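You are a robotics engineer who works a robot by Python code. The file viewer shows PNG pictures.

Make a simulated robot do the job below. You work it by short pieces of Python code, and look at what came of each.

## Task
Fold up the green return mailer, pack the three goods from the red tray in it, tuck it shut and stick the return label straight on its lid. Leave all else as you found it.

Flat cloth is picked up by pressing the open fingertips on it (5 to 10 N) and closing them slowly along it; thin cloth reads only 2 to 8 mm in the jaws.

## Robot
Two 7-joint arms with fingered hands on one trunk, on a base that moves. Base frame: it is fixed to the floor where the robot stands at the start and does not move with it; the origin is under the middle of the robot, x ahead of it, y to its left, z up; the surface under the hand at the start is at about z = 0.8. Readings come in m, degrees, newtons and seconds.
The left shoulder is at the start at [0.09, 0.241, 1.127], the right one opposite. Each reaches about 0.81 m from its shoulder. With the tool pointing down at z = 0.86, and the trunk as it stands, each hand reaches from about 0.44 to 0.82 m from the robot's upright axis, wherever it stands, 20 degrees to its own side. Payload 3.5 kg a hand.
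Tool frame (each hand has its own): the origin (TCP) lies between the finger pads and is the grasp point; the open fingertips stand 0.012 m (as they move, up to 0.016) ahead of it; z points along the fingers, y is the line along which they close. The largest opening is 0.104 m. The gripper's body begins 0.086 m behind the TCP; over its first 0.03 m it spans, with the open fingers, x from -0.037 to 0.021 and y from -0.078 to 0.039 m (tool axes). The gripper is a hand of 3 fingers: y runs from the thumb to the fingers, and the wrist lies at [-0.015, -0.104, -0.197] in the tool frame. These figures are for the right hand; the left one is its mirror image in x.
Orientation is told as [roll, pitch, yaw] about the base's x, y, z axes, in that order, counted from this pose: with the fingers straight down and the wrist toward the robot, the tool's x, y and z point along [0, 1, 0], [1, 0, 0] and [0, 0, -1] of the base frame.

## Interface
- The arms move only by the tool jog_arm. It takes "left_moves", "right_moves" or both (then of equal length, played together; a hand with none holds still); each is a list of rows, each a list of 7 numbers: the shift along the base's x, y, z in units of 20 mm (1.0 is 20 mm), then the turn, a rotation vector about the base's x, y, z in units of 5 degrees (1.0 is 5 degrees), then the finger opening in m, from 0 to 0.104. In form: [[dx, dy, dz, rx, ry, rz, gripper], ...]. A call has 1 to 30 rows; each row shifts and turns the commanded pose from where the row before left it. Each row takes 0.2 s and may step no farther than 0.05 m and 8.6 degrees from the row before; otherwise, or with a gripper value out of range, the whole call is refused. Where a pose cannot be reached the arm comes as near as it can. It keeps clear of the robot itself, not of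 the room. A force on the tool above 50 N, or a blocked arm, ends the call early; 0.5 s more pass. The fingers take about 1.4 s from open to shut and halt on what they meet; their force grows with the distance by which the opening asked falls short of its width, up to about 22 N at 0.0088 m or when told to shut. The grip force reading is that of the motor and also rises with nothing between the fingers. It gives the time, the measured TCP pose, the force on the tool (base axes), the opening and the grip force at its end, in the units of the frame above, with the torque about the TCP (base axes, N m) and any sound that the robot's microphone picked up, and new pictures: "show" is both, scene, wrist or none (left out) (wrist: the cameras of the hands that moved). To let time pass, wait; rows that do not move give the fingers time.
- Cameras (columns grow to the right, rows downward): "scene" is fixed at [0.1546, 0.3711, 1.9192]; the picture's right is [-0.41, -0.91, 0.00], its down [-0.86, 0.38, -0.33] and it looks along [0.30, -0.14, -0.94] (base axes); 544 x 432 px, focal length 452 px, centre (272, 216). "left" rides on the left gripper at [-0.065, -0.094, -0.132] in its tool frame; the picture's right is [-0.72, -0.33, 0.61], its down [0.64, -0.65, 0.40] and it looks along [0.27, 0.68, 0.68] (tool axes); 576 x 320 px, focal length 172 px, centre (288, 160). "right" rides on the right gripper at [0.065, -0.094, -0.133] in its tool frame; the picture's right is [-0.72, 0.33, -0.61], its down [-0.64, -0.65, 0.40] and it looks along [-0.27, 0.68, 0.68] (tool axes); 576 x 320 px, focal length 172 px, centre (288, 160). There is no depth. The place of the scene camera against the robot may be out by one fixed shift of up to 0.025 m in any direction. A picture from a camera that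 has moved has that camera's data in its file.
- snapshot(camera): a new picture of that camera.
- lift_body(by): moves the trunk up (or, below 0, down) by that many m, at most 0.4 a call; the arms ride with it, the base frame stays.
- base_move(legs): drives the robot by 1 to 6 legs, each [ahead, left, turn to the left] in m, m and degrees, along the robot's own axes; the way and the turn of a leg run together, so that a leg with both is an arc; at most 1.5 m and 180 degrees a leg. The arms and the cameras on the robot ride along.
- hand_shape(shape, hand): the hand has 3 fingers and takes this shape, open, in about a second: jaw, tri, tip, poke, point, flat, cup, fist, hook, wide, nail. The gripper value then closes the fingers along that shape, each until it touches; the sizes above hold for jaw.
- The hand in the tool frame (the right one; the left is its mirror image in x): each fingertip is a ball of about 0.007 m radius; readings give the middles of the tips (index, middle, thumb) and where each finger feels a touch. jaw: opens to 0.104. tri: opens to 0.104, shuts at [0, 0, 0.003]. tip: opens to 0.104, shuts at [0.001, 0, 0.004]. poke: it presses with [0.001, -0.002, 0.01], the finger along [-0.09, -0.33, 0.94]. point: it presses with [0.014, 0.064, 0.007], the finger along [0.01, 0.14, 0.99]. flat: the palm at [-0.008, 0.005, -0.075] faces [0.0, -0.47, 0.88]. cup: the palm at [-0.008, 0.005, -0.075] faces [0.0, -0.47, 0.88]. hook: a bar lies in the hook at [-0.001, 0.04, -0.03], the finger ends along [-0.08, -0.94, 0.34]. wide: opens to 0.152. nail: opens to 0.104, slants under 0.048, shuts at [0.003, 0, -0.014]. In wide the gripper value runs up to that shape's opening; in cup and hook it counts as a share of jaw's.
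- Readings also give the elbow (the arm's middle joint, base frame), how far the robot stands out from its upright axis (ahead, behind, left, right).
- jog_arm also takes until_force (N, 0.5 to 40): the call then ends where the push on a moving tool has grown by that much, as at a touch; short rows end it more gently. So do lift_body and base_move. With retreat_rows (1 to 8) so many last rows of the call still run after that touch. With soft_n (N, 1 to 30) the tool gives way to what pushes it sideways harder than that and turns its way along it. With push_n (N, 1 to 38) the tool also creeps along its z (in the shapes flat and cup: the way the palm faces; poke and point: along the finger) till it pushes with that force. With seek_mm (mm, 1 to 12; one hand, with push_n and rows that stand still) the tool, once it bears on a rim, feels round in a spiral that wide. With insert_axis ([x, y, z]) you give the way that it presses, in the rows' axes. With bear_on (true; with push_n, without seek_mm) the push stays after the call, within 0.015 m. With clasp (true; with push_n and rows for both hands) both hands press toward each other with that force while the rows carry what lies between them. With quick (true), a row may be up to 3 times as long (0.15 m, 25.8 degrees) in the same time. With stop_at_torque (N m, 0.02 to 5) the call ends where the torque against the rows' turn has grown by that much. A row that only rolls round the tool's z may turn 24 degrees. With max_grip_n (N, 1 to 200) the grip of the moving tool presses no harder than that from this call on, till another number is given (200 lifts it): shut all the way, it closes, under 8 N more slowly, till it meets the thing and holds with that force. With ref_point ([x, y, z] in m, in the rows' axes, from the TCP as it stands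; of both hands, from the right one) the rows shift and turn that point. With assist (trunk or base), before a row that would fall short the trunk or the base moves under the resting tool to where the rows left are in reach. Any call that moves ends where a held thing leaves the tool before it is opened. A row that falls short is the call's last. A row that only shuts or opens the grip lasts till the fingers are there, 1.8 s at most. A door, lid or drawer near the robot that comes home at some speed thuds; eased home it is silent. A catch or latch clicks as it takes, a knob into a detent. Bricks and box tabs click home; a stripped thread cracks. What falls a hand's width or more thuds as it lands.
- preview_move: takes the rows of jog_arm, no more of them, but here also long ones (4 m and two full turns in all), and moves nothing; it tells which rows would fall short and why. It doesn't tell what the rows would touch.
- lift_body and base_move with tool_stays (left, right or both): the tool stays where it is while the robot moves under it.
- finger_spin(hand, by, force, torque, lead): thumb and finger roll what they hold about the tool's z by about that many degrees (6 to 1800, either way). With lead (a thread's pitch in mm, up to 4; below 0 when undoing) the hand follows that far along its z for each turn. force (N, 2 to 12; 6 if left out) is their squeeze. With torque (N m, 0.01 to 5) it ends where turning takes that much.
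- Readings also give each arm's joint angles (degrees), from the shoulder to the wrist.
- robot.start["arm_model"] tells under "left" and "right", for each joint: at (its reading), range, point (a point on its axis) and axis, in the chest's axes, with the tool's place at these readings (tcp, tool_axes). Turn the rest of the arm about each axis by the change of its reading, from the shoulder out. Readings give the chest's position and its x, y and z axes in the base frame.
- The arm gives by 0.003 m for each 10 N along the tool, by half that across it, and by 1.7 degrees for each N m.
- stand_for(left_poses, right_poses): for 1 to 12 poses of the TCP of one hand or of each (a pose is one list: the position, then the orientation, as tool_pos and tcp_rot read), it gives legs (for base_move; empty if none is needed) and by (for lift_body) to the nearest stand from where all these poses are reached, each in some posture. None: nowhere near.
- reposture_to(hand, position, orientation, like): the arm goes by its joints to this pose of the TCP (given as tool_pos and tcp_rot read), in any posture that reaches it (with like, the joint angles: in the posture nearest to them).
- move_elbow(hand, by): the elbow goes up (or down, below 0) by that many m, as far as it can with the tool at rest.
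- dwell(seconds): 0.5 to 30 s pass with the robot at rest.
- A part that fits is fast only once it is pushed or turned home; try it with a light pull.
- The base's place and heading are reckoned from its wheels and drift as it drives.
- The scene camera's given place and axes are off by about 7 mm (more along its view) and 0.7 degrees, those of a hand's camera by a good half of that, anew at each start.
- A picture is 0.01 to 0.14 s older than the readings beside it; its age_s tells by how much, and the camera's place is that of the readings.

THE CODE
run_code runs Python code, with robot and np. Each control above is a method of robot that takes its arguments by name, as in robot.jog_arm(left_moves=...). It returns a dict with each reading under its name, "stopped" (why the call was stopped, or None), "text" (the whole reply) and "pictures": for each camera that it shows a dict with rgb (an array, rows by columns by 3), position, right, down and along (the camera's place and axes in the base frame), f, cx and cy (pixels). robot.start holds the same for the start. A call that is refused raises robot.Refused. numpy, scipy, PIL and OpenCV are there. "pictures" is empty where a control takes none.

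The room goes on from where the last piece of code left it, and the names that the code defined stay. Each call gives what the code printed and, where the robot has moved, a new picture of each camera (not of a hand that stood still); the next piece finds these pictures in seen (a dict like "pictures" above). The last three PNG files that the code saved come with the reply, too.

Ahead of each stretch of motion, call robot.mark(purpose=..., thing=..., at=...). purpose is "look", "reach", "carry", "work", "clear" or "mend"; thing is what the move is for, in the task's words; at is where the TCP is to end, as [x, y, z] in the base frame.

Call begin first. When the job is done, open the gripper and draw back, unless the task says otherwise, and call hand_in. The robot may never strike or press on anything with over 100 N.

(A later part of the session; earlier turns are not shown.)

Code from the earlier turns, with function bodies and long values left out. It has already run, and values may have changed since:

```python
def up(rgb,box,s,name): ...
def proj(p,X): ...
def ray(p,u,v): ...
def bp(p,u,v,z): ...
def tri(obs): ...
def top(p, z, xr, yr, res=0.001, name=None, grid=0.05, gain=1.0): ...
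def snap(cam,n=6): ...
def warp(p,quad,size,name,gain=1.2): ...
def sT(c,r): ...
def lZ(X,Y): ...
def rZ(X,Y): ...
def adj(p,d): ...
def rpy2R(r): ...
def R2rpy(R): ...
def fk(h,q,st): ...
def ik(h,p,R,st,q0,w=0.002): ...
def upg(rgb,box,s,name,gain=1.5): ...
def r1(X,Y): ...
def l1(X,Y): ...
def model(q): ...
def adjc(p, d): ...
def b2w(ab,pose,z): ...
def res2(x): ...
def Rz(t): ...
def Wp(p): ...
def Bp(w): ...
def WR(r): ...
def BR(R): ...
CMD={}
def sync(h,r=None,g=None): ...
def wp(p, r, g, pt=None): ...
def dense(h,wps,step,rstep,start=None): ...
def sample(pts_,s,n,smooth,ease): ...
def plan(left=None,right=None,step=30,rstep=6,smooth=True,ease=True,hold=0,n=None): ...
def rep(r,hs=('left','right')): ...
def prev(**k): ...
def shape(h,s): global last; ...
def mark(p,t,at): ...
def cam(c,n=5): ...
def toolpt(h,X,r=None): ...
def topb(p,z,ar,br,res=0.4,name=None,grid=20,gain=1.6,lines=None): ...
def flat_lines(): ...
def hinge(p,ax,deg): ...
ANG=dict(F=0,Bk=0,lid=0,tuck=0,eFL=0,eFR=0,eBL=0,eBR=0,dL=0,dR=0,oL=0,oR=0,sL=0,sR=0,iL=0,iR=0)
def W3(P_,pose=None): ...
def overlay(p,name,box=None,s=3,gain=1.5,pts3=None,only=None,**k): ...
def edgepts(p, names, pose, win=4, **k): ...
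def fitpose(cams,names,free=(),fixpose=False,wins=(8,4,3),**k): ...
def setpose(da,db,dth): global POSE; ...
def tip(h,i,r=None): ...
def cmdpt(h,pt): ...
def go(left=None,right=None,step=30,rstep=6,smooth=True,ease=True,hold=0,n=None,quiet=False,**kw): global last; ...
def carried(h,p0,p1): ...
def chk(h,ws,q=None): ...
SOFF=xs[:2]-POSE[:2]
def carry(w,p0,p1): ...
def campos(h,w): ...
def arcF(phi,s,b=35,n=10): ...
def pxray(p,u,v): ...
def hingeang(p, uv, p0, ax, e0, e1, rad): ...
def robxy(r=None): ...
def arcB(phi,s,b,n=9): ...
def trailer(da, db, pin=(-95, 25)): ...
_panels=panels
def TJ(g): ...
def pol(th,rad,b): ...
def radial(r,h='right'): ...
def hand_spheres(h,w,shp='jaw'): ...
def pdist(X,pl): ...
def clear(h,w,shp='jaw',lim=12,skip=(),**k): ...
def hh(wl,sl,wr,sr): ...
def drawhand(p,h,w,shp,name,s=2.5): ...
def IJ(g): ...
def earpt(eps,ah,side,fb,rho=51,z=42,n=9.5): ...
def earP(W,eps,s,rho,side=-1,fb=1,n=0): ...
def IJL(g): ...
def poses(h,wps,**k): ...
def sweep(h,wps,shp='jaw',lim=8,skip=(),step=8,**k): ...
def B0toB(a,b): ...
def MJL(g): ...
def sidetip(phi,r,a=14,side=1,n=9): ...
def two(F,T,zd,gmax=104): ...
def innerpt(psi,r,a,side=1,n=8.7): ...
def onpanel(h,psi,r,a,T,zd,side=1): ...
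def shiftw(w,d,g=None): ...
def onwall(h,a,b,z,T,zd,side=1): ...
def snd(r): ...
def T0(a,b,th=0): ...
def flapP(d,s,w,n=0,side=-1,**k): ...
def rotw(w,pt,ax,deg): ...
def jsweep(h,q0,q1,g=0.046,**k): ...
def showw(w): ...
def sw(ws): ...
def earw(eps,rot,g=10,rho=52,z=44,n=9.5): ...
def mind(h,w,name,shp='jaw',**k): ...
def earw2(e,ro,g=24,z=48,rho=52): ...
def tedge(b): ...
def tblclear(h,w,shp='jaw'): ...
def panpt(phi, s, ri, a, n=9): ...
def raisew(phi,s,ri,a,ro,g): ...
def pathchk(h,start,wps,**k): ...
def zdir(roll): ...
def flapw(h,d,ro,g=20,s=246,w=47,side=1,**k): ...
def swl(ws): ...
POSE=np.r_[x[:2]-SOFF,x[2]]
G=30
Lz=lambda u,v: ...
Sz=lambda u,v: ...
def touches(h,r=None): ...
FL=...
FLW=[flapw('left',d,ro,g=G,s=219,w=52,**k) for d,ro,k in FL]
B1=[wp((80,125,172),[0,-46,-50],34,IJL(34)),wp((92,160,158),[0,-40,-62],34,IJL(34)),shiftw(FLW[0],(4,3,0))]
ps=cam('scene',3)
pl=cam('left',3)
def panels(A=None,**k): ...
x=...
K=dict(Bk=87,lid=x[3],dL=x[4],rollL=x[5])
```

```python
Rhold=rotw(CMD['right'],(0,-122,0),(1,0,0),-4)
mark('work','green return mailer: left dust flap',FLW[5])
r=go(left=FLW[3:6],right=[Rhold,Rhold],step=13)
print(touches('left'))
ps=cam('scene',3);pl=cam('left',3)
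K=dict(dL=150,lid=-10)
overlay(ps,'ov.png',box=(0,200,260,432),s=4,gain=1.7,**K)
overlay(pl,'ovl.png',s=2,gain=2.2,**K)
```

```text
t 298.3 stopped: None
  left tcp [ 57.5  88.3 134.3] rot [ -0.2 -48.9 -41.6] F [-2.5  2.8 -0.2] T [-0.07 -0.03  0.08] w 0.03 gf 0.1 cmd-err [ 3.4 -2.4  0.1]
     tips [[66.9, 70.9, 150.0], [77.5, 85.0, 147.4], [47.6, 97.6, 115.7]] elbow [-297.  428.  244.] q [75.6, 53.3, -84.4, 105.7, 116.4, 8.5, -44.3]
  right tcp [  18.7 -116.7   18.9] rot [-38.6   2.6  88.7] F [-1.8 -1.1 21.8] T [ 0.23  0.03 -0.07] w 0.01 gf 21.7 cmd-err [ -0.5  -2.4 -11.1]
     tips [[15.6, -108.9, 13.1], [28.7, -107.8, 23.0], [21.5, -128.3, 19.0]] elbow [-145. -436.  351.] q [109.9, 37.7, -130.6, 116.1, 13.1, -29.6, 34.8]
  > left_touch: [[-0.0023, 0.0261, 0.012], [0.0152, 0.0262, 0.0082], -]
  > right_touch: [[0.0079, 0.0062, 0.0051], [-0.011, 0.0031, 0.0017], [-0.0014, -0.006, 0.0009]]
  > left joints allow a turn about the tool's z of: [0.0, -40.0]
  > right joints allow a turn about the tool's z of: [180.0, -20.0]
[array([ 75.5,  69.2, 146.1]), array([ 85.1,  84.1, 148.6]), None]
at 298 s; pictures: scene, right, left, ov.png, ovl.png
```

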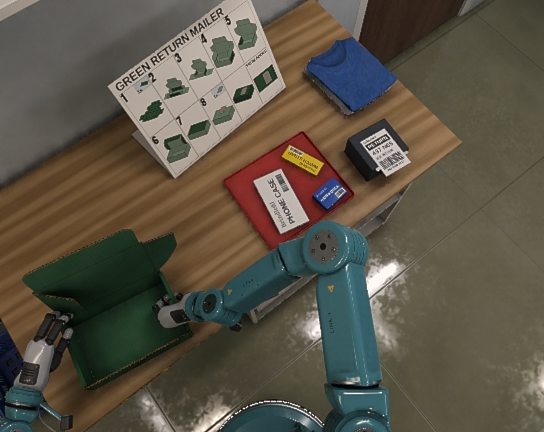

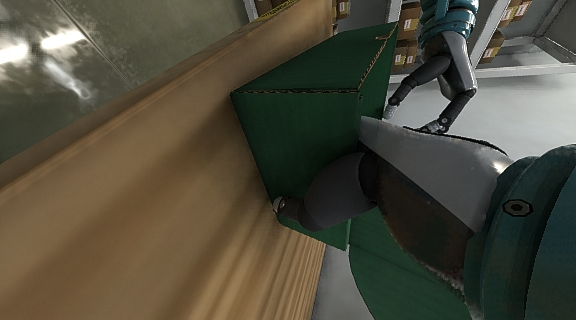

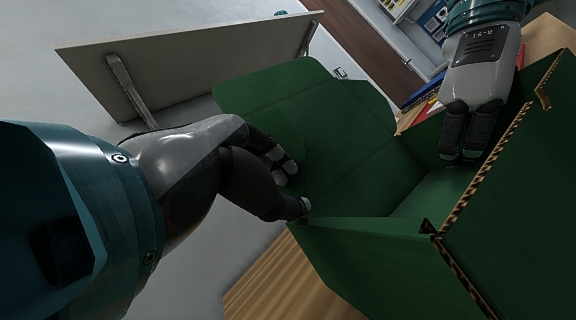

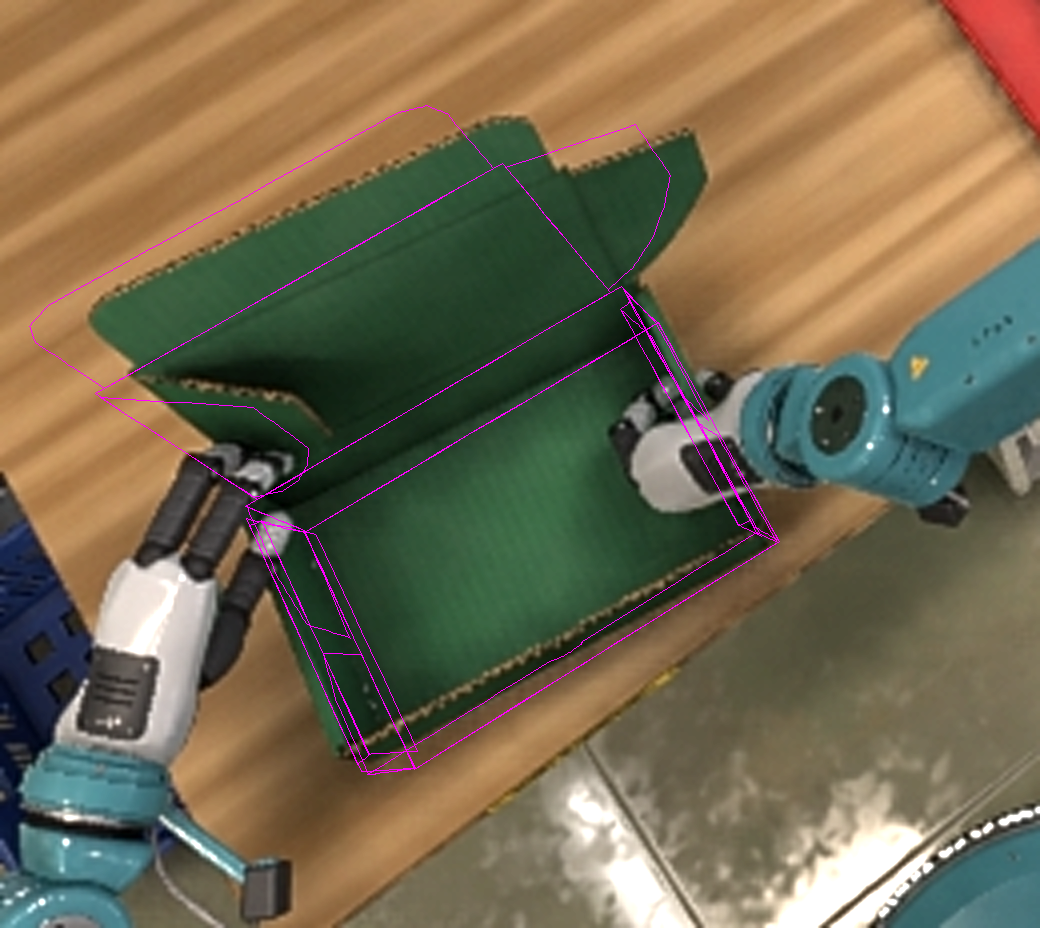

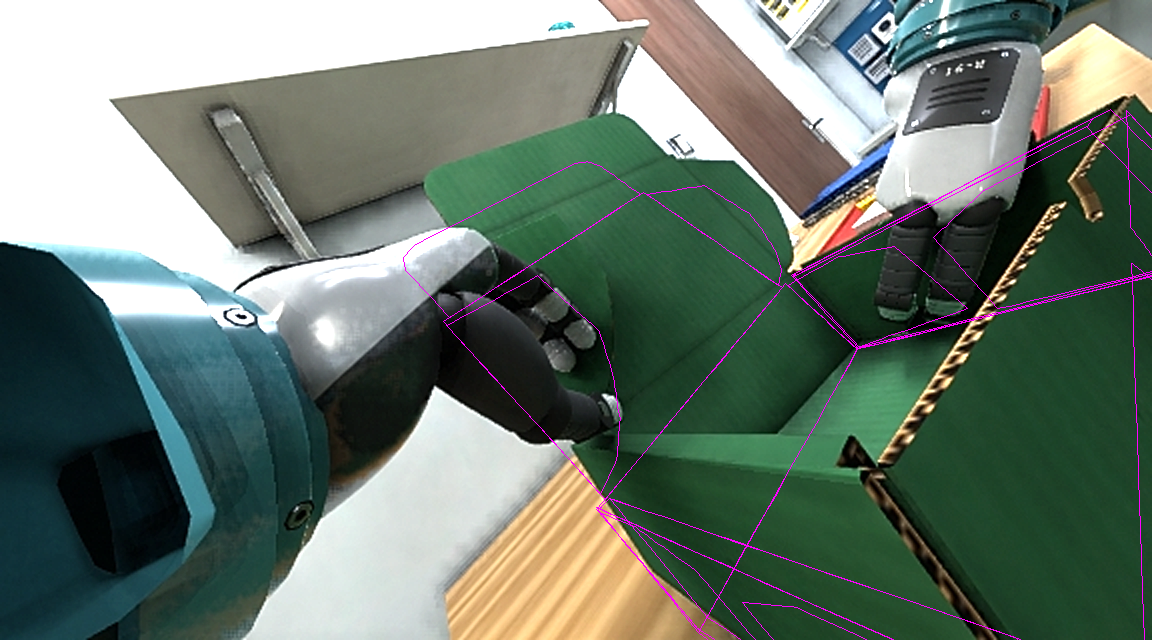

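```python
pr=cam('right',3)
P_save=POSE.copy()
setpose(8,-2,-3.5)
x=fitpose([ps,pr],['lid','tuck','dR','oL','oR','F'],free=('lid','rollL'),wins=(14,10,6,4),lid=-6,dL=135,rollL=6)
POSE=np.r_[x[:2]-SOFF,x[2]]
K=dict(lid=x[3],dL=135,rollL=x[4])
overlay(pl,'ovl.png',s=2,gain=2.2,**K)
overlay(ps,'ov.png',box=(0,200,260,432),s=4,gain=1.7,**K)
overlay(pr,'ovr.png',s=2,gain=2.2,**K)
print(touches('left'))
```

```text
n [89, 49] rms 1.03 shift [-5.4  4.6] turn 0.93 {'lid': np.float64(-2.2), 'rollL': np.float64(6.5)}
[array([ 69. ,  68.2, 146.1]), array([ 77.9,  83.6, 148.6]), None]
at 298 s; pictures: ovl.png, ov.png, ovr.png
```

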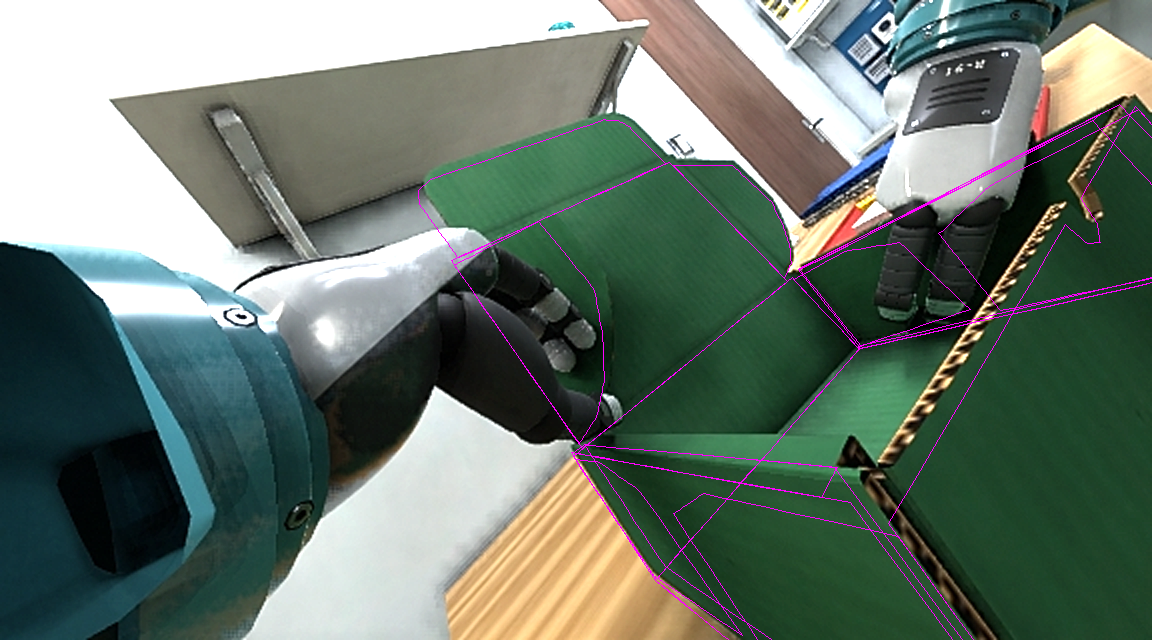

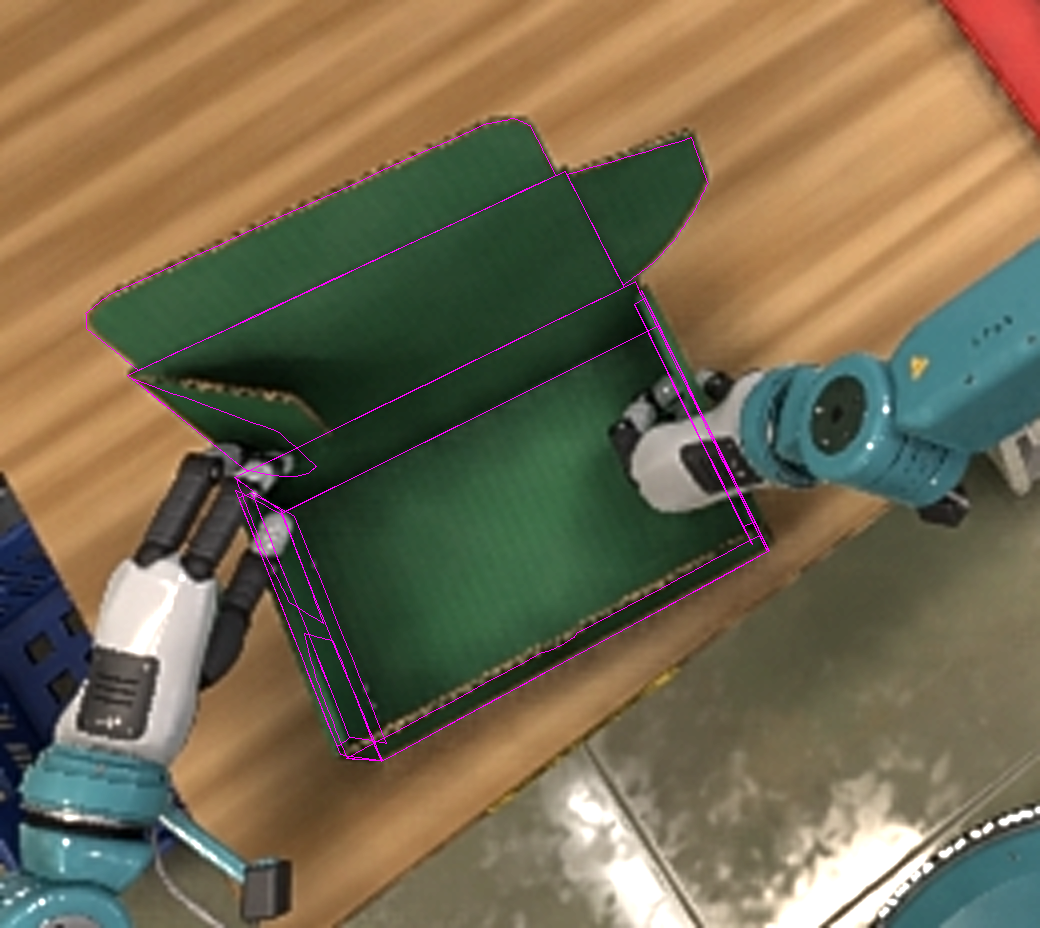

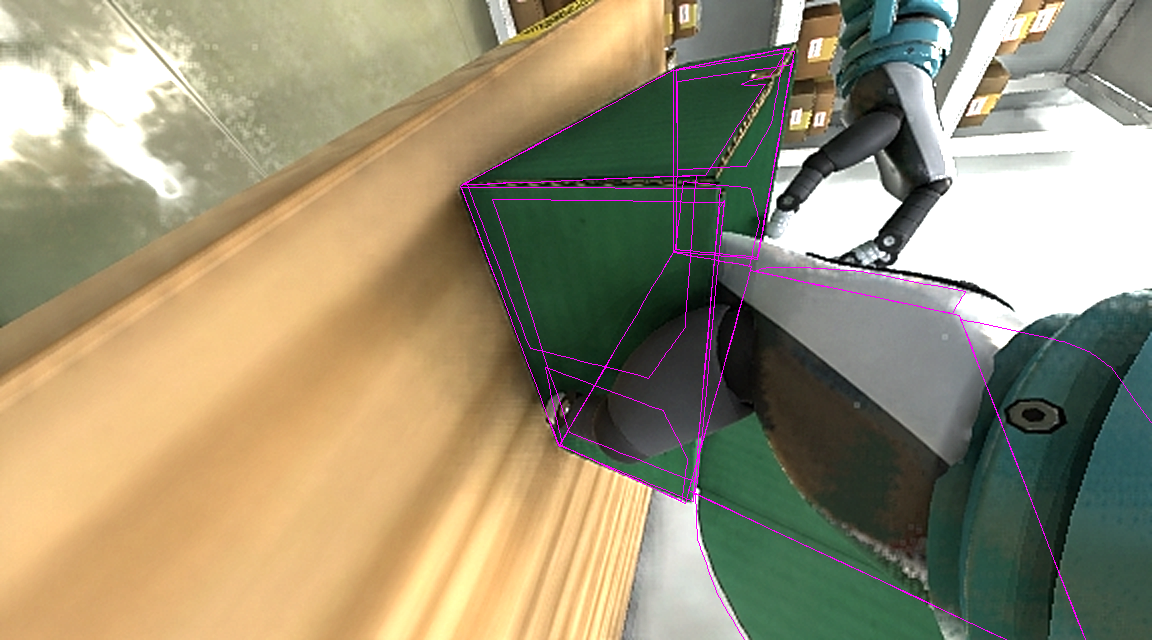

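```python
ANG.update(rollL=0)
w=flapw('left',170,[0,-50,-27],g=G,s=224,w=56,lid=-9)
swl([CMD['left'],w]);print(clear('left',w,dL=170,lid=-9))
chk('left',[w])
m,_=plan(left=[w],step=8);print(robot.preview_move(**m)['text'])
mark('work','green return mailer: left dust flap',w)
r=go(left=[w],step=8,rstep=3,hold=2)
print(touches('left'))
ps=cam('scene',3);pl=cam('left',3);pr=cam('right',3)
x=fitpose([ps,pr],['lid','tuck','dR','oL','oR','F'],free=('lid','rollL'),wins=(14,10,6,4),lid=-6,dL=165,rollL=4)
POSE=np.r_[x[:2]-SOFF,x[2]]
K=dict(lid=x[3],dL=165,rollL=x[4])
overlay(ps,'ov.png',box=(0,200,260,432),s=4,gain=1.7,**K)
```

```text
[ 54.  84. 134.] [  0. -49. -39.] 30 thumb [ 44.  92. 115.] index [ 63.  69. 149.] middle [ 74.  81. 149.]
[ 68.  71. 136.] [ -0. -50. -27.] 30 thumb [ 57.  77. 117.] index [ 80.  58. 151.] middle [ 89.  73. 151.]
{'lid': (7, 32), 'dL': (0, 32)}
left [ 68.  71. 136.] [ -0. -50. -27.] q [ 85.  48. -98. 110. 144.  32. -67.] err 0.0 elbow [-286.  394.  262.] wrist [-120.  184.  183.]
every row is in reach
left fingertips at the last pose, as now bent (base frame): [[0.472, 0.702, 0.952], [0.477, 0.72, 0.95], [0.446, 0.72, 0.917]]
t 299.9 stopped: None
  left tcp [ 65.3  74.8 135.8] rot [ -0.5 -49.9 -26.6] F [-3.4  3.5  1.1] T [-0.08 -0.09  0.08] w 0.0296 gf 0.0 cmd-err [ 2.6 -3.3  0. ]
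     tips [[78.3, 62.4, 149.4], [85.3, 77.3, 150.4], [53.7, 81.0, 117.0]] elbow [-284.  395.  270.] q [87.9, 47.8, -102.1, 110.4, 142.1, 33.3, -62.8]
  right tcp [  22.6 -120.8   19.5] rot [-38.5   2.7  91.1] F [ 0.1  3.  21.4] T [ 0.08  0.06 -0.21] w 0.0101 gf 21.9 cmd-err [ -2.5  -1.6 -11.7]
     tips [[19.4, -111.8, 13.6], [31.7, -112.6, 25.9], [24.2, -131.9, 19.5]] elbow [-128. -442.  350.] q [110.0, 37.4, -130.6, 116.0, 13.5, -29.8, 34.9]
  > left_mean force: [-3.92, 2.35, 1.24]
  > left_touch: [-, [0.0155, 0.0276, 0.0082], -]
  > right_mean force: [-0.17, 2.6, 22.18]
  > right_touch: [[0.0087, 0.0057, 0.0056], [-0.0106, 0.0028, 0.0017], [-0.0014, -0.0059, 0.0011]]
  > left joints allow a turn about the tool's z of: [20.0, -30.0]
[None, array([ 93.8,  77.7, 151.5]), None]
n [85, 51] rms 0.84 shift [ 3.9 -1.1] turn -2.20 {'lid': np.float64(-8.6), 'rollL': np.float64(6.6)}
at 300 s; pictures: scene, left, ov.png
```

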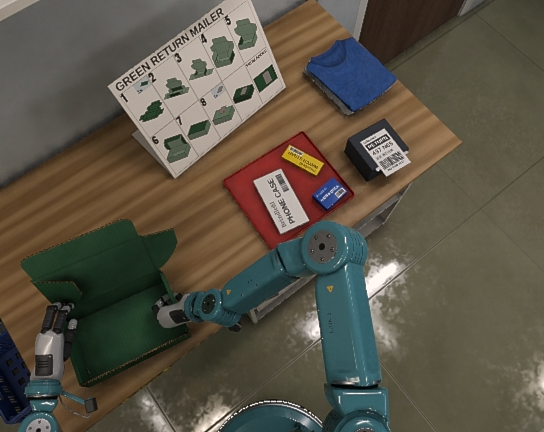

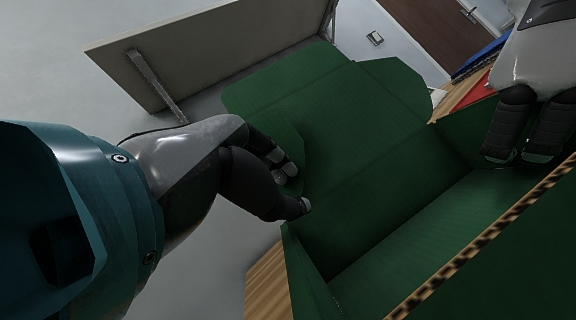

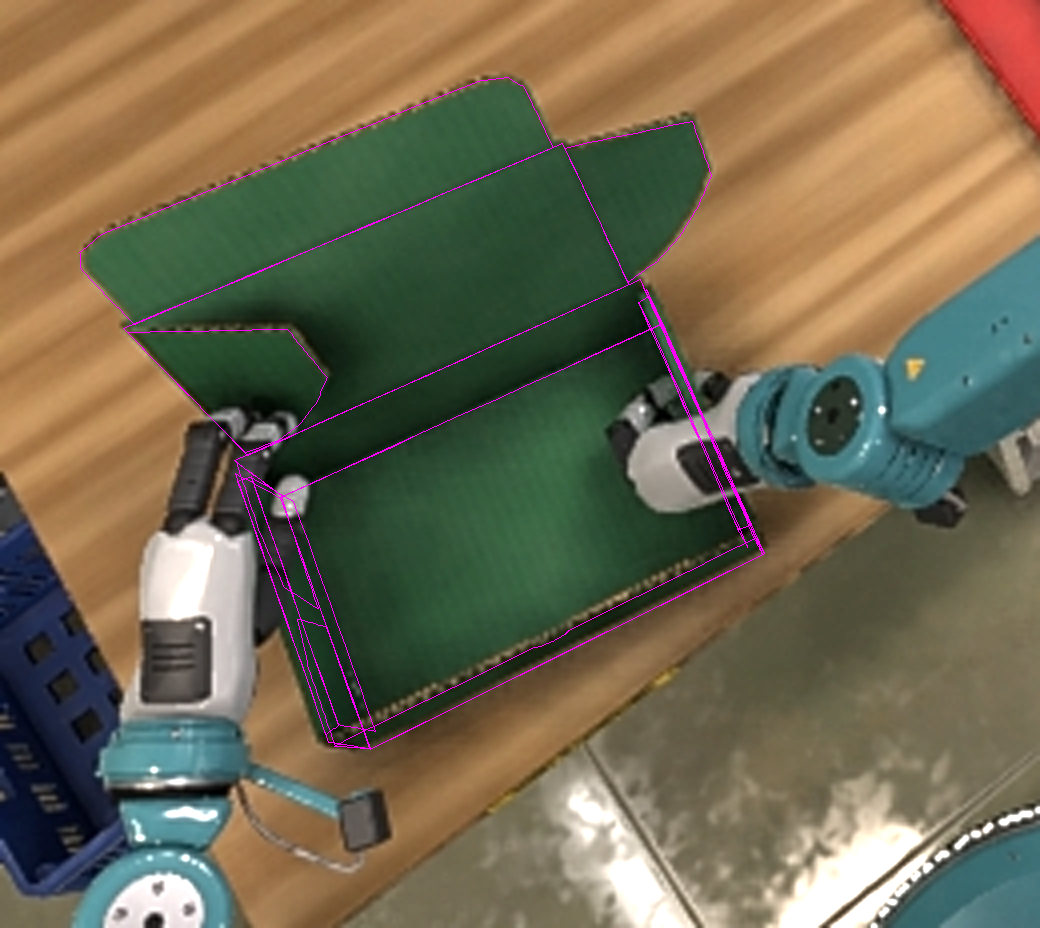

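```python
c=CMD['left']
w1=shiftw(c,(4,-2,-4))
Lp=wp((2,56,5),[12,-5,-40],0)
P1=[shiftw(c,(-22,0,-10)),wp((8,62,118),[3,-36,-30],18),wp((-2,58,70),[9,-16,-37],4),shiftw(Lp,(0,0,18))]
swl(P1+[Lp]);print(clear('left',Lp,dL=86),hh(Lp,'jaw',CMD['right'],'jaw'))
pathchk('left',P1[0],P1[1:],skip=('dL',))
chk('left',P1+[Lp])
m,_=plan(left=[w1]+P1+[Lp]);print(robot.preview_move(**m)['text'])
```

```text
[ 39.  74. 126.] [  0. -50. -25.] 30 thumb [ 28.  79. 107.] index [ 52.  61. 141.] middle [ 59.  76. 141.]
[  8.  62. 118.] [  3. -36. -30.] 18 thumb [ -2.  68. 106.] index [ 19.  49. 125.] middle [ 27.  64. 125.]
[-2. 58. 70.] [  9. -16. -37.] 4 thumb [-8. 63. 65.] index [ 3. 47. 68.] middle [13. 61. 70.]
[ 2. 56. 23.] [ 12.  -5. -40.] 0 thumb [-3. 61. 19.] index [ 5. 47. 19.] middle [15. 60. 22.]
[ 2. 56.  5.] [ 12.  -5. -40.] 0 thumb [-3. 61.  1.] index [ 5. 47.  1.] middle [15. 60.  4.]
{'base': (-10, 43), 'table': (-7, 43)} 99
table ((11, 43), [2.0, 56.0, 23.0])
{'base': (8, 43, [2.0, 56.0, 23.0])}
left [ 39.  74. 126.] [  0. -50. -25.] q [  86.   49. -103.  114.  140.   36.  -64.] err 0.0 elbow [-312.  389.  266.] wrist [-153.  179.  173.]
left [  8.  62. 118.] [  3. -36. -30.] q [ 108.   46. -122.  121.  164.   36.  -73.] err 0.0 elbow [-292.  382.  340.] wrist [-163.  166.  217.]
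left [-2. 58. 70.] [  9. -16. -37.] q [ 127.   26. -147.  115.  164.   28.  -54.] err 9.4 elbow [-244.  307.  428.] wrist [-134.  155.  221.]
left [ 2. 56. 23.] [ 12.  -5. -40.] q [ 121.   21. -147.  105.  164.   18.  -57.] err 20.0 elbow [-224.  288.  406.] wrist [-105.  150.  193.]
left [ 2. 56.  5.] [ 12.  -5. -40.] q [ 119.   21. -147.  104.  164.   20.  -58.] err 18.5 elbow [-219.  285.  392.] wrist [-107.  148.  176.]
left hand would fall short: row 6, 7, 8, 9 (row 6: joint 3, 5 at its end (1 is at the shoulder); short by 0.005 m and 3.0 degrees; another posture of the arm reaches the last pose; with assist the robot looks for a place from which the rows are in reach)
left fingertips at the last pose, as now bent (base frame): [[0.416, 0.678, 0.802], [0.425, 0.69, 0.805], [0.383, 0.708, 0.8]]
at 300 s; pictures: scene
```

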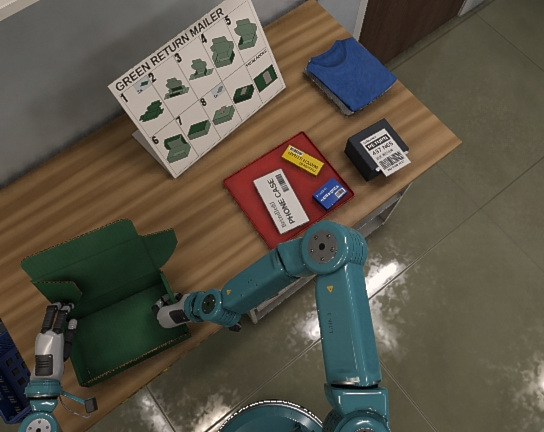

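```python
Lp=wp((2,56,5),[12,-5,-48],0)
P1=[flapw('left',135,[0,-44,-48],g=G,s=215,w=50,lid=-5),flapw('left',88,[0,-34,-60],g=24,s=215,w=56),wp((0,128,128),[2,-24,-60],14),wp((-4,70,98),[8,-13,-54],4),shiftw(Lp,(0,2,45)),shiftw(Lp,(0,0,16))]
swl(P1+[Lp]);print(clear('left',Lp,dL=86),hh(Lp,'jaw',CMD['right'],'jaw'))
pathchk('left',P1[1],P1[2:],dL=86)
chk('left',P1+[Lp])
m,_=plan(left=[w1]+P1+[Lp]);print(robot.preview_move(**m)['text'])
```

```text
[ 47. 101. 132.] [  0. -44. -48.] 30 thumb [ 38. 111. 114.] index [ 55.  83. 145.] middle [ 68.  94. 145.]
[ 32. 141. 135.] [  0. -34. -60.] 24 thumb [ 25. 153. 122.] index [ 36. 122. 143.] middle [ 51. 130. 143.]
[ -0. 128. 128.] [  2. -24. -60.] 14 thumb [ -6. 138. 119.] index [  2. 112. 131.] middle [ 17. 121. 131.]
[-4. 70. 98.] [  8. -13. -54.] 4 thumb [-9. 77. 93.] index [-2. 59. 96.] middle [11. 69. 98.]
[ 2. 58. 50.] [ 12.  -5. -48.] 0 thumb [-2. 64. 46.] index [ 3. 49. 46.] middle [16. 60. 49.]
[ 2. 56. 21.] [ 12.  -5. -48.] 0 thumb [-2. 62. 17.] index [ 3. 47. 17.] middle [16. 58. 20.]
[ 2. 56.  5.] [ 12.  -5. -48.] 0 thumb [-2. 62.  1.] index [ 3. 47.  1.] middle [16. 58.  4.]
{'base': (-10, 43), 'table': (-7, 43)} 99
table ((9, 43), [2.0, 56.0, 21.0])
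{'dL': (-3, 20, [27.0, 140.0, 135.0]), 'base': (6, 43, [2.0, 56.0, 21.0])}
left [ 47. 101. 132.] [  0. -44. -48.] q [ 70.  51. -70.  95. 141. -17. -72.] err 0.0 elbow [-334.  390.  227.] wrist [-84. 268. 201.]
left [ 32. 141. 135.] [  0. -34. -60.] q [ 79.  51. -73.  84. 140. -42. -71.] err 0.0 elbow [-322.  393.  257.] wrist [-53. 319. 240.]
left [ -0. 128. 128.] [  2. -24. -60.] q [ 87.  55. -82.  97. 123. -37. -51.] err 0.0 elbow [-333.  405.  284.] wrist [-81. 284. 266.]
left [-4. 70. 98.] [  8. -13. -54.] q [ 85.  46. -81. 108.  72. -40.  -2.] err 0.0 elbow [-298.  379.  270.] wrist [-100.  181.  267.]
left [ 2. 58. 50.] [ 12.  -5. -48.] q [ 82.  38. -83. 107.  53. -50.  14.] err 0.0 elbow [-272.  350.  248.] wrist [-99. 130. 236.]
left [ 2. 56. 21.] [ 12.  -5. -48.] q [ 79.  37. -85. 105.  50. -47.  14.] err 0.0 elbow [-274.  345.  234.] wrist [-99. 128. 207.]
left [ 2. 56.  5.] [ 12.  -5. -48.] q [ 77.  37. -85. 103.  48. -46.  14.] err 0.0 elbow [-275.  343.  226.] wrist [-99. 128. 191.]
every row is in reach
left fingertips at the last pose, as now bent (base frame): [[0.413, 0.675, 0.802], [0.424, 0.687, 0.805], [0.385, 0.71, 0.8]]
at 300 s; pictures: scene
```

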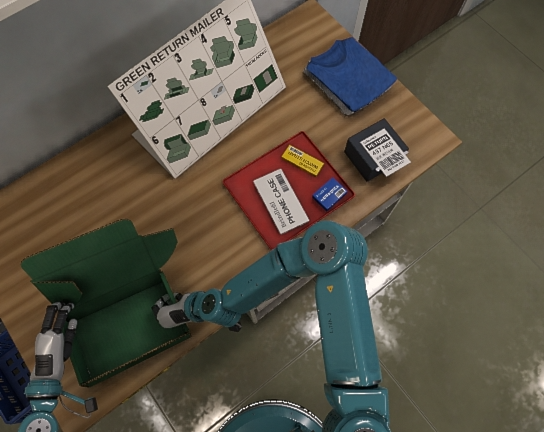

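```python
mark('work','green return mailer: left dust flap',w1)
r=go(left=[w1],n=2,hold=4,quiet=True);print(r['left_contact_force'],r['stopped'])
mark('reach','green return mailer: hold it by its floor',Lp)
P1[2]=wp((-6,130,132),[2,-24,-60],14)
r=go(left=P1[:3],step=22)
ps=cam('scene',3);pl=cam('left',3);pr=cam('right',3)
x=fitpose([ps,pr],['lid','tuck','dR','oL','oR','F'],free=('lid','rollL'),wins=(14,10,6,4),lid=0,dL=86,rollL=1)
POSE=np.r_[x[:2]-SOFF,x[2]]
K=dict(lid=x[3],dL=86,rollL=x[4])
overlay(ps,'ov.png',box=(0,200,260,432),s=4,gain=1.7,**K)
overlay(pl,'ovl.png',s=2,gain=2.0,**K)
```

```text
[-4.6, 2.9, 1.9] None
t 304.0 stopped: None
  left tcp [ -5.  131.3 131.5] rot [  2.  -23.9 -59.8] F [-0.7  0.9  0.9] T [ 0.01  0.03 -0.01] w 0.015 gf 0.0 cmd-err [-1.  -1.3  0.5]
     tips [[-3.6, 118.2, 133.6], [12.1, 123.9, 133.7], [-9.2, 138.6, 125.1]] elbow [-339.  397.  246.] q [73.0, 53.6, -62.3, 98.2, 110.7, -45.1, -44.4]
  right tcp [  22.8 -119.8   19.3] rot [-38.2   3.1  93.1] F [-0.2  4.5 21.7] T [-0.07  0.16 -0.3 ] w 0.0101 gf 21.9 cmd-err [ -2.4  -2.1 -11.5]
     tips [[19.2, -111.0, 13.3], [32.3, -110.5, 24.2], [24.8, -130.8, 19.4]] elbow [-110. -446.  349.] q [110.4, 36.9, -130.8, 115.9, 14.1, -30.0, 34.8]
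  > right_touch: [[0.0065, 0.0058, 0.0052], [-0.0097, 0.0027, 0.0022], [-0.0019, -0.0056, 0.0009]]
  > left joints allow a turn about the tool's z of: [150.0, -20.0]
n [89, 48] rms 1.20 shift [-0.   0.9] turn 0.04 {'lid': np.float64(-1.1), 'rollL': np.float64(5.3)}
at 304 s; pictures: scene, left, ov.png, ovl.png
```

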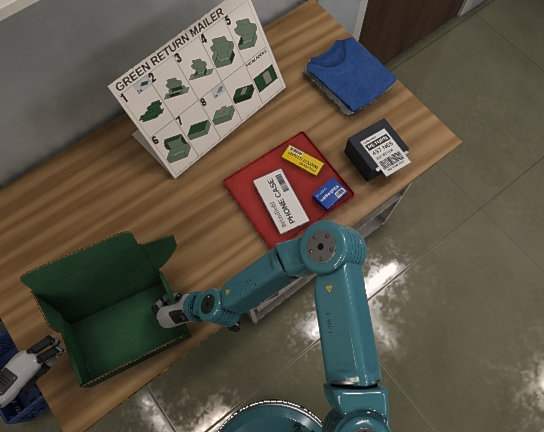

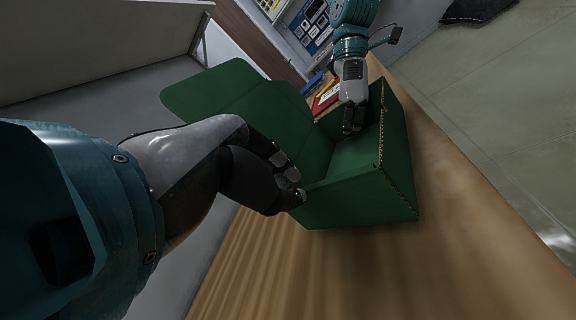

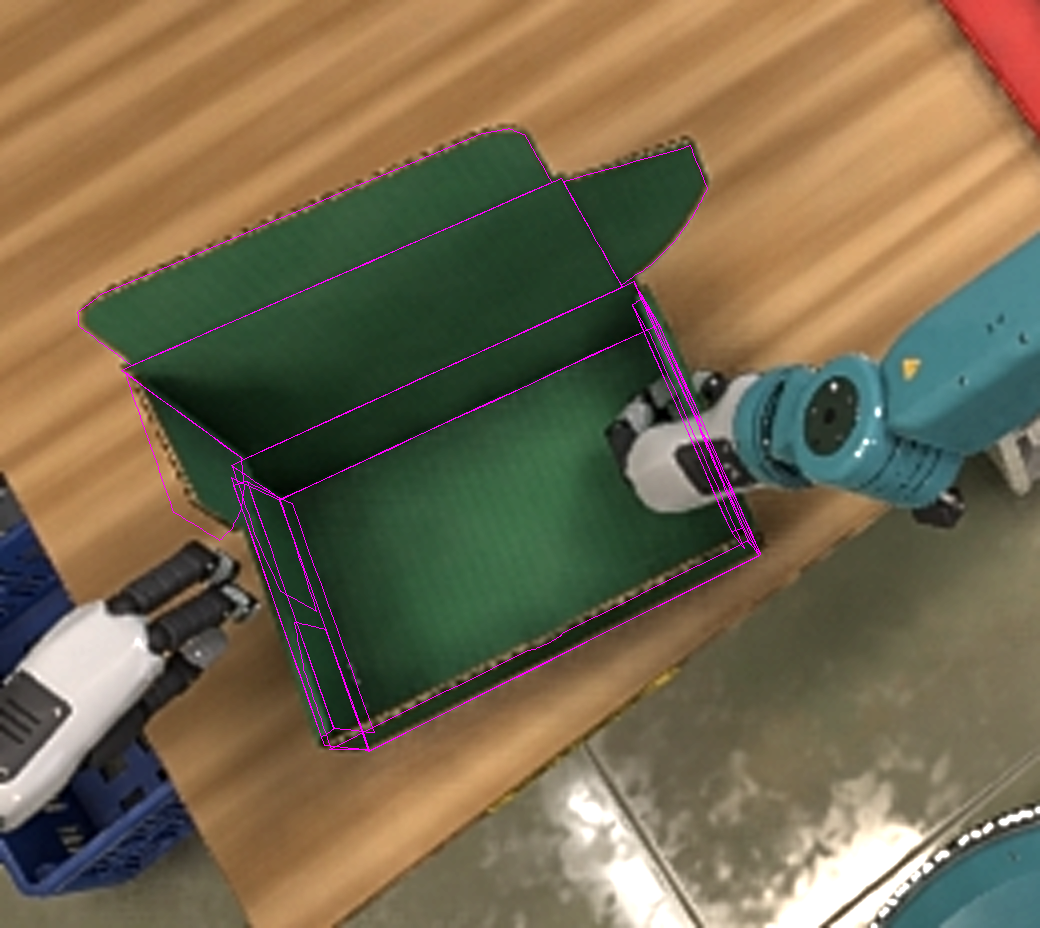

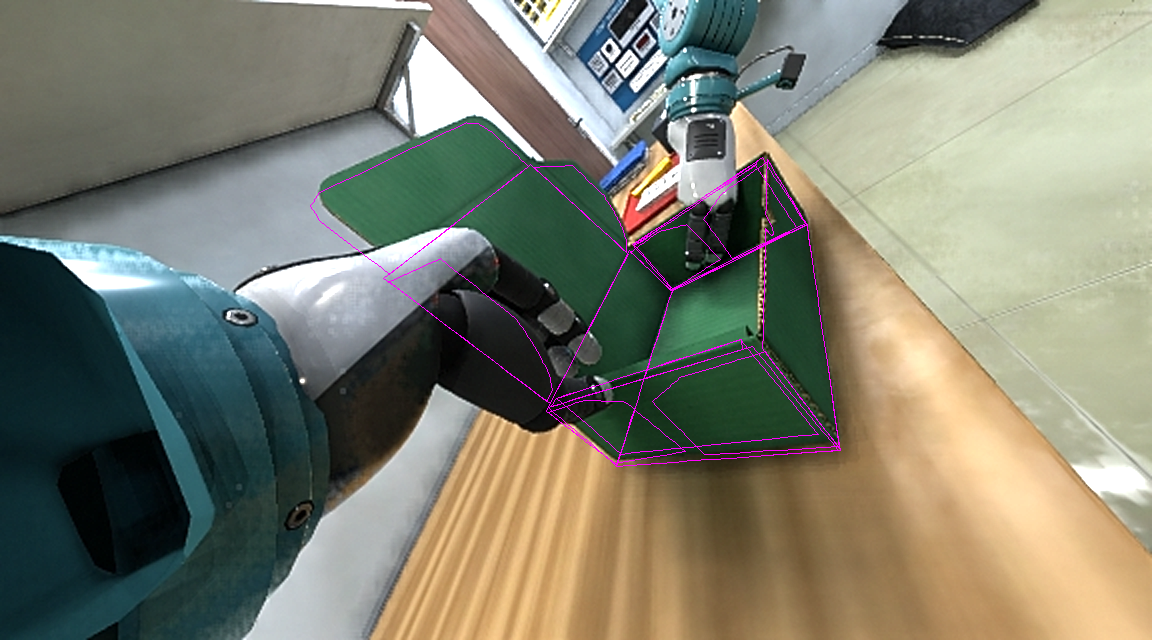

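```python
ANG.update(dL=94,rollL=0,lid=0)
print(np.degrees(POSE[2]),[(b,round(tedge(b))) for b in(120,0,-120)])
FR=[(0,[0,-35,68],{'lid':1}),(25,[0,-35,67],{'lid':9,'Bk':87}),(58,[0,-36,65],{'lid':8,'Bk':87}),(90,[0,-38,60],{'lid':2}),(130,[0,-42,52],{'lid':-5}),(155,[0,-44,44],{'lid':-9}),(168,[0,-45,38],{'lid':-11})]
FRW=[flapw('right',d,ro,g=G,s=221,w=53,side=-1,**k) for d,ro,k in FR]
c=CMD['right']
R1=[shiftw(c,(0,0,13),34)]
R2=[wp((2,-118,70),[-33,0,88],34),wp((0,-142,122),[-22,-10,81],32),wp((52,-217,140),[-8,-24,73],G),wp((114,-228,136),[0,-33,69],G),shiftw(FRW[0],(18,-14,2)),shiftw(FRW[0],(9,0,0))]
sw(R1+R2+FRW)
pathchk('right',R1[0],R2)
Lp=wp((2,56,5),[12,-5,-48],0)
P2=[wp((-6,85,128),[6,-16,-56],6),wp((0,60,75),[11,-7,-50],0),shiftw(Lp,(0,0,16))]
pathchk('left',CMD['left'],P2)
chk('right',R1+R2+FRW)
m,_=plan(right=R1+R2+FRW);print(robot.preview_move(**m)['text'])
print([hh(Lp,'jaw',w,'jaw') for w in FRW])
```

```text
3.6764647000702073 [(120, -143), (0, -122), (-120, -100)]
[  20. -124.   21.] [-38.   3.  94.] 34 thumb [  23. -148.   20.] index [  16. -100.   13.]
[   2. -118.   70.] [-33.   0.  88.] 34 thumb [   3. -143.   67.] index [ -0. -93.  64.]
[   0. -142.  122.] [-22. -10.  81.] 32 thumb [  -2. -165.  115.] index [  -0. -118.  121.]
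[  52. -217.  140.] [ -8. -24.  73.] 30 thumb [  47. -236.  128.] index [  53. -194.  145.]
[ 114. -228.  136.] [  0. -33.  69.] 30 thumb [ 108. -244.  121.] index [ 116. -206.  145.]
[ 129. -199.  134.] [  0. -35.  68.] 30 thumb [ 123. -215.  119.] index [ 131. -178.  144.]
[ 120. -185.  132.] [  0. -35.  68.] 30 thumb [ 114. -201.  117.] index [ 122. -164.  142.]
[ 111. -185.  132.] [  0. -35.  68.] 30 thumb [ 105. -201.  117.] index [ 113. -164.  142.]
[  58. -184.  132.] [  0. -35.  67.] 30 thumb [  52. -199.  117.] index [  61. -163.  143.]
[  33. -168.  130.] [  0. -36.  65.] 30 thumb [  26. -183.  115.] index [  36. -147.  141.]
[  32. -140.  136.] [  0. -38.  60.] 30 thumb [  24. -154.  120.] index [  37. -120.  147.]
[  45. -103.  139.] [  0. -42.  52.] 30 thumb [  36. -115.  122.] index [ 52. -84. 152.]
[ 59. -86. 138.] [  0. -44.  44.] 30 thumb [ 49. -96. 120.] index [ 68. -69. 151.]
[ 68. -79. 136.] [  0. -45.  38.] 30 thumb [ 57. -87. 118.] index [ 79. -63. 149.]
table ((10, 23), [18.0, -123.0, 25.0])
{'base': (7, 23, [18.0, -123.0, 25.0]), 'eFR': (4, 13, [18.0, -123.0, 25.0]), 'oR': (-3, 13, [18.0, -123.0, 25.0]), 'sR': (-4, 14, [18.0, -123.0, 25.0]), 'iR': (-4, 14, [18.0, -123.0, 25.0]), 'dR': (3, 17, [120.0, -185.0, 132.0])}
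table ((9, 43), [2.0, 56.0, 21.0])
{'dL': (6, 30, [-7.0, 116.0, 132.0]), 'base': (6, 43, [2.0, 56.0, 21.0])}
right [  20. -124.   21.] [-38.   3.  94.] q [ 111.   38. -131.  116.   14.  -29.   34.] err 0.0 elbow [-117. -451.  354.] wrist [ -84. -226.  191.]
right [   2. -118.   70.] [-33.   0.  88.] q [ 119.   39. -130.  122.   28.  -32.   35.] err 0.0 elbow [-124. -457.  389.] wrist [ -96. -219.  244.]
right [   0. -142.  122.] [-22. -10.  81.] q [ 127.   49. -130.  124.   47.  -21.   30.] err 0.0 elbow [-160. -507.  408.] wrist [ -80. -267.  290.]
right [  52. -217.  140.] [ -8. -24.  73.] q [ 119.   65. -123.  108.  143.  -18.  -65.] err 0.0 elbow [-204. -566.  362.] wrist [ -11. -381.  278.]
right [ 114. -228.  136.] [  0. -33.  69.] q [  97.   60. -100.   85.  164.  -33.  -85.] err 0.0 elbow [-180. -546.  312.] wrist [  58. -415.  245.]
right [ 129. -199.  134.] [  0. -35.  68.] q [ 93.  56. -96.  82. 164. -30. -85.] err 0.0 elbow [-165. -528.  300.] wrist [  69. -389.  236.]
right [ 120. -185.  132.] [  0. -35.  68.] q [ 93.  56. -96.  85. 163. -27. -84.] err 0.0 elbow [-165. -528.  300.] wrist [  60. -375.  234.]
right [ 111. -185.  132.] [  0. -35.  68.] q [ 93.  57. -97.  88. 163. -26. -84.] err 0.0 elbow [-170. -534.  301.] wrist [  51. -375.  234.]
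right [  58. -184.  132.] [  0. -35.  67.] q [  95.   65. -101.  104.  160.  -16.  -82.] err 0.0 elbow [-198. -562.  309.] wrist [  -6. -373.  234.]
right [  33. -168.  130.] [  0. -36.  65.] q [  95.   66. -103.  112.  160.   -7.  -81.] err 0.0 elbow [-204. -567.  309.] wrist [ -38. -356.  228.]
right [  32. -140.  136.] [  0. -38.  60.] q [  96.   63. -104.  117.  161.    6.  -81.] err 0.0 elbow [-191. -556.  309.] wrist [ -57. -324.  227.]
right [  45. -103.  139.] [  0. -42.  52.] q [  91.   56. -101.  119.  160.   23.  -79.] err 0.0 elbow [-168. -529.  292.] wrist [ -72. -278.  216.]
right [ 59. -86. 138.] [  0. -44.  44.] q [  89.   50. -101.  119.  160.   37.  -79.] err 0.0 elbow [-151. -506.  280.] wrist [ -83. -245.  207.]
right [ 68. -79. 136.] [  0. -45.  38.] q [  87.   46. -100.  118.  161.   46.  -80.] err 0.0 elbow [-141. -488.  271.] wrist [ -91. -222.  201.]
every row is in reach
right fingertips at the last pose, as now bent (base frame): [[0.477, 0.573, 0.941], [0.488, 0.56, 0.94], [0.471, 0.558, 0.927]]
[212, 189, 167, 145, 122, 118, 113]
at 304 s; pictures: scene
```

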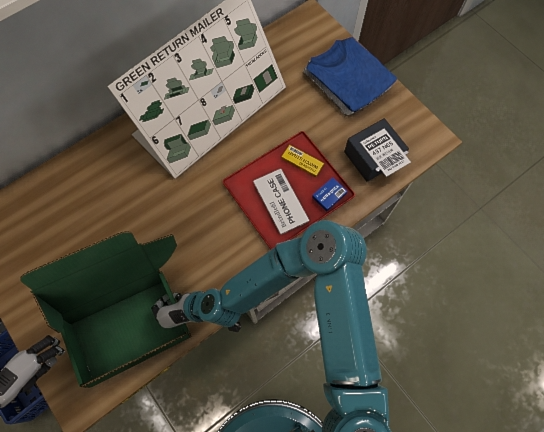

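```python
R2[-1]=shiftw(FRW[0],(13,-1,0))
mark('reach','green return mailer: right dust flap',R2[-1])
r=go(right=R1,n=3,hold=1,quiet=True)
r=go(left=P2,right=R2,step=32)
ps=cam('scene',3);pl=cam('left',3);pr=cam('right',3)
x=fitpose([ps,pr],['lid','tuck','dR','oL','oR','F'],free=('Bk',),wins=(10,6,4))
POSE=np.r_[x[:2]-SOFF,x[2]];ANG['Bk']=x[3]
overlay(ps,'ov.png',box=(0,200,260,432),s=4,gain=1.7)
overlay(pr,'ovr.png',s=2,gain=2.0)
```

```text
t 310.2 stopped: None
  left tcp [ 1.7 58.  23.6] rot [ 11.6  -4.8 -48. ] F [-0.4  0.3  0.3] T [ 0.01 -0.01 -0.01] w 0.0 gf 15.3 cmd-err [ 0.3 -2.  -2.6]
     tips [[2.2, 49.1, 18.6], [12.2, 65.3, 24.3], [1.9, 59.6, 22.0]] elbow [-278.  346.  226.] q [77.1, 38.2, -81.3, 105.2, 51.0, -49.0, 11.4]
  right tcp [ 122.9 -187.7  132.6] rot [  0.3 -34.6  67.9] F [0.5 0.1 0.4] T [0.   0.03 0.01] w 0.0322 gf 0.1 cmd-err [ 1.2  1.5 -0.6]
     tips [[125.1, -166.0, 141.9], [140.0, -172.9, 141.7], [116.6, -204.0, 117.0]] elbow [-168. -527.  270.] q [82.8, 55.6, -79.9, 84.5, 144.6, -31.2, -70.7]
  > left joints allow a turn about the tool's z of: [170.0, -100.0]
  > right joints allow a turn about the tool's z of: [50.0, -120.0]
n [91, 59] rms 1.32 shift [ 22.9 -12. ] turn 13.61 {'Bk': np.float64(85.1)}
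at 311 s; pictures: scene, right, left, ov.png, ovr.png
```

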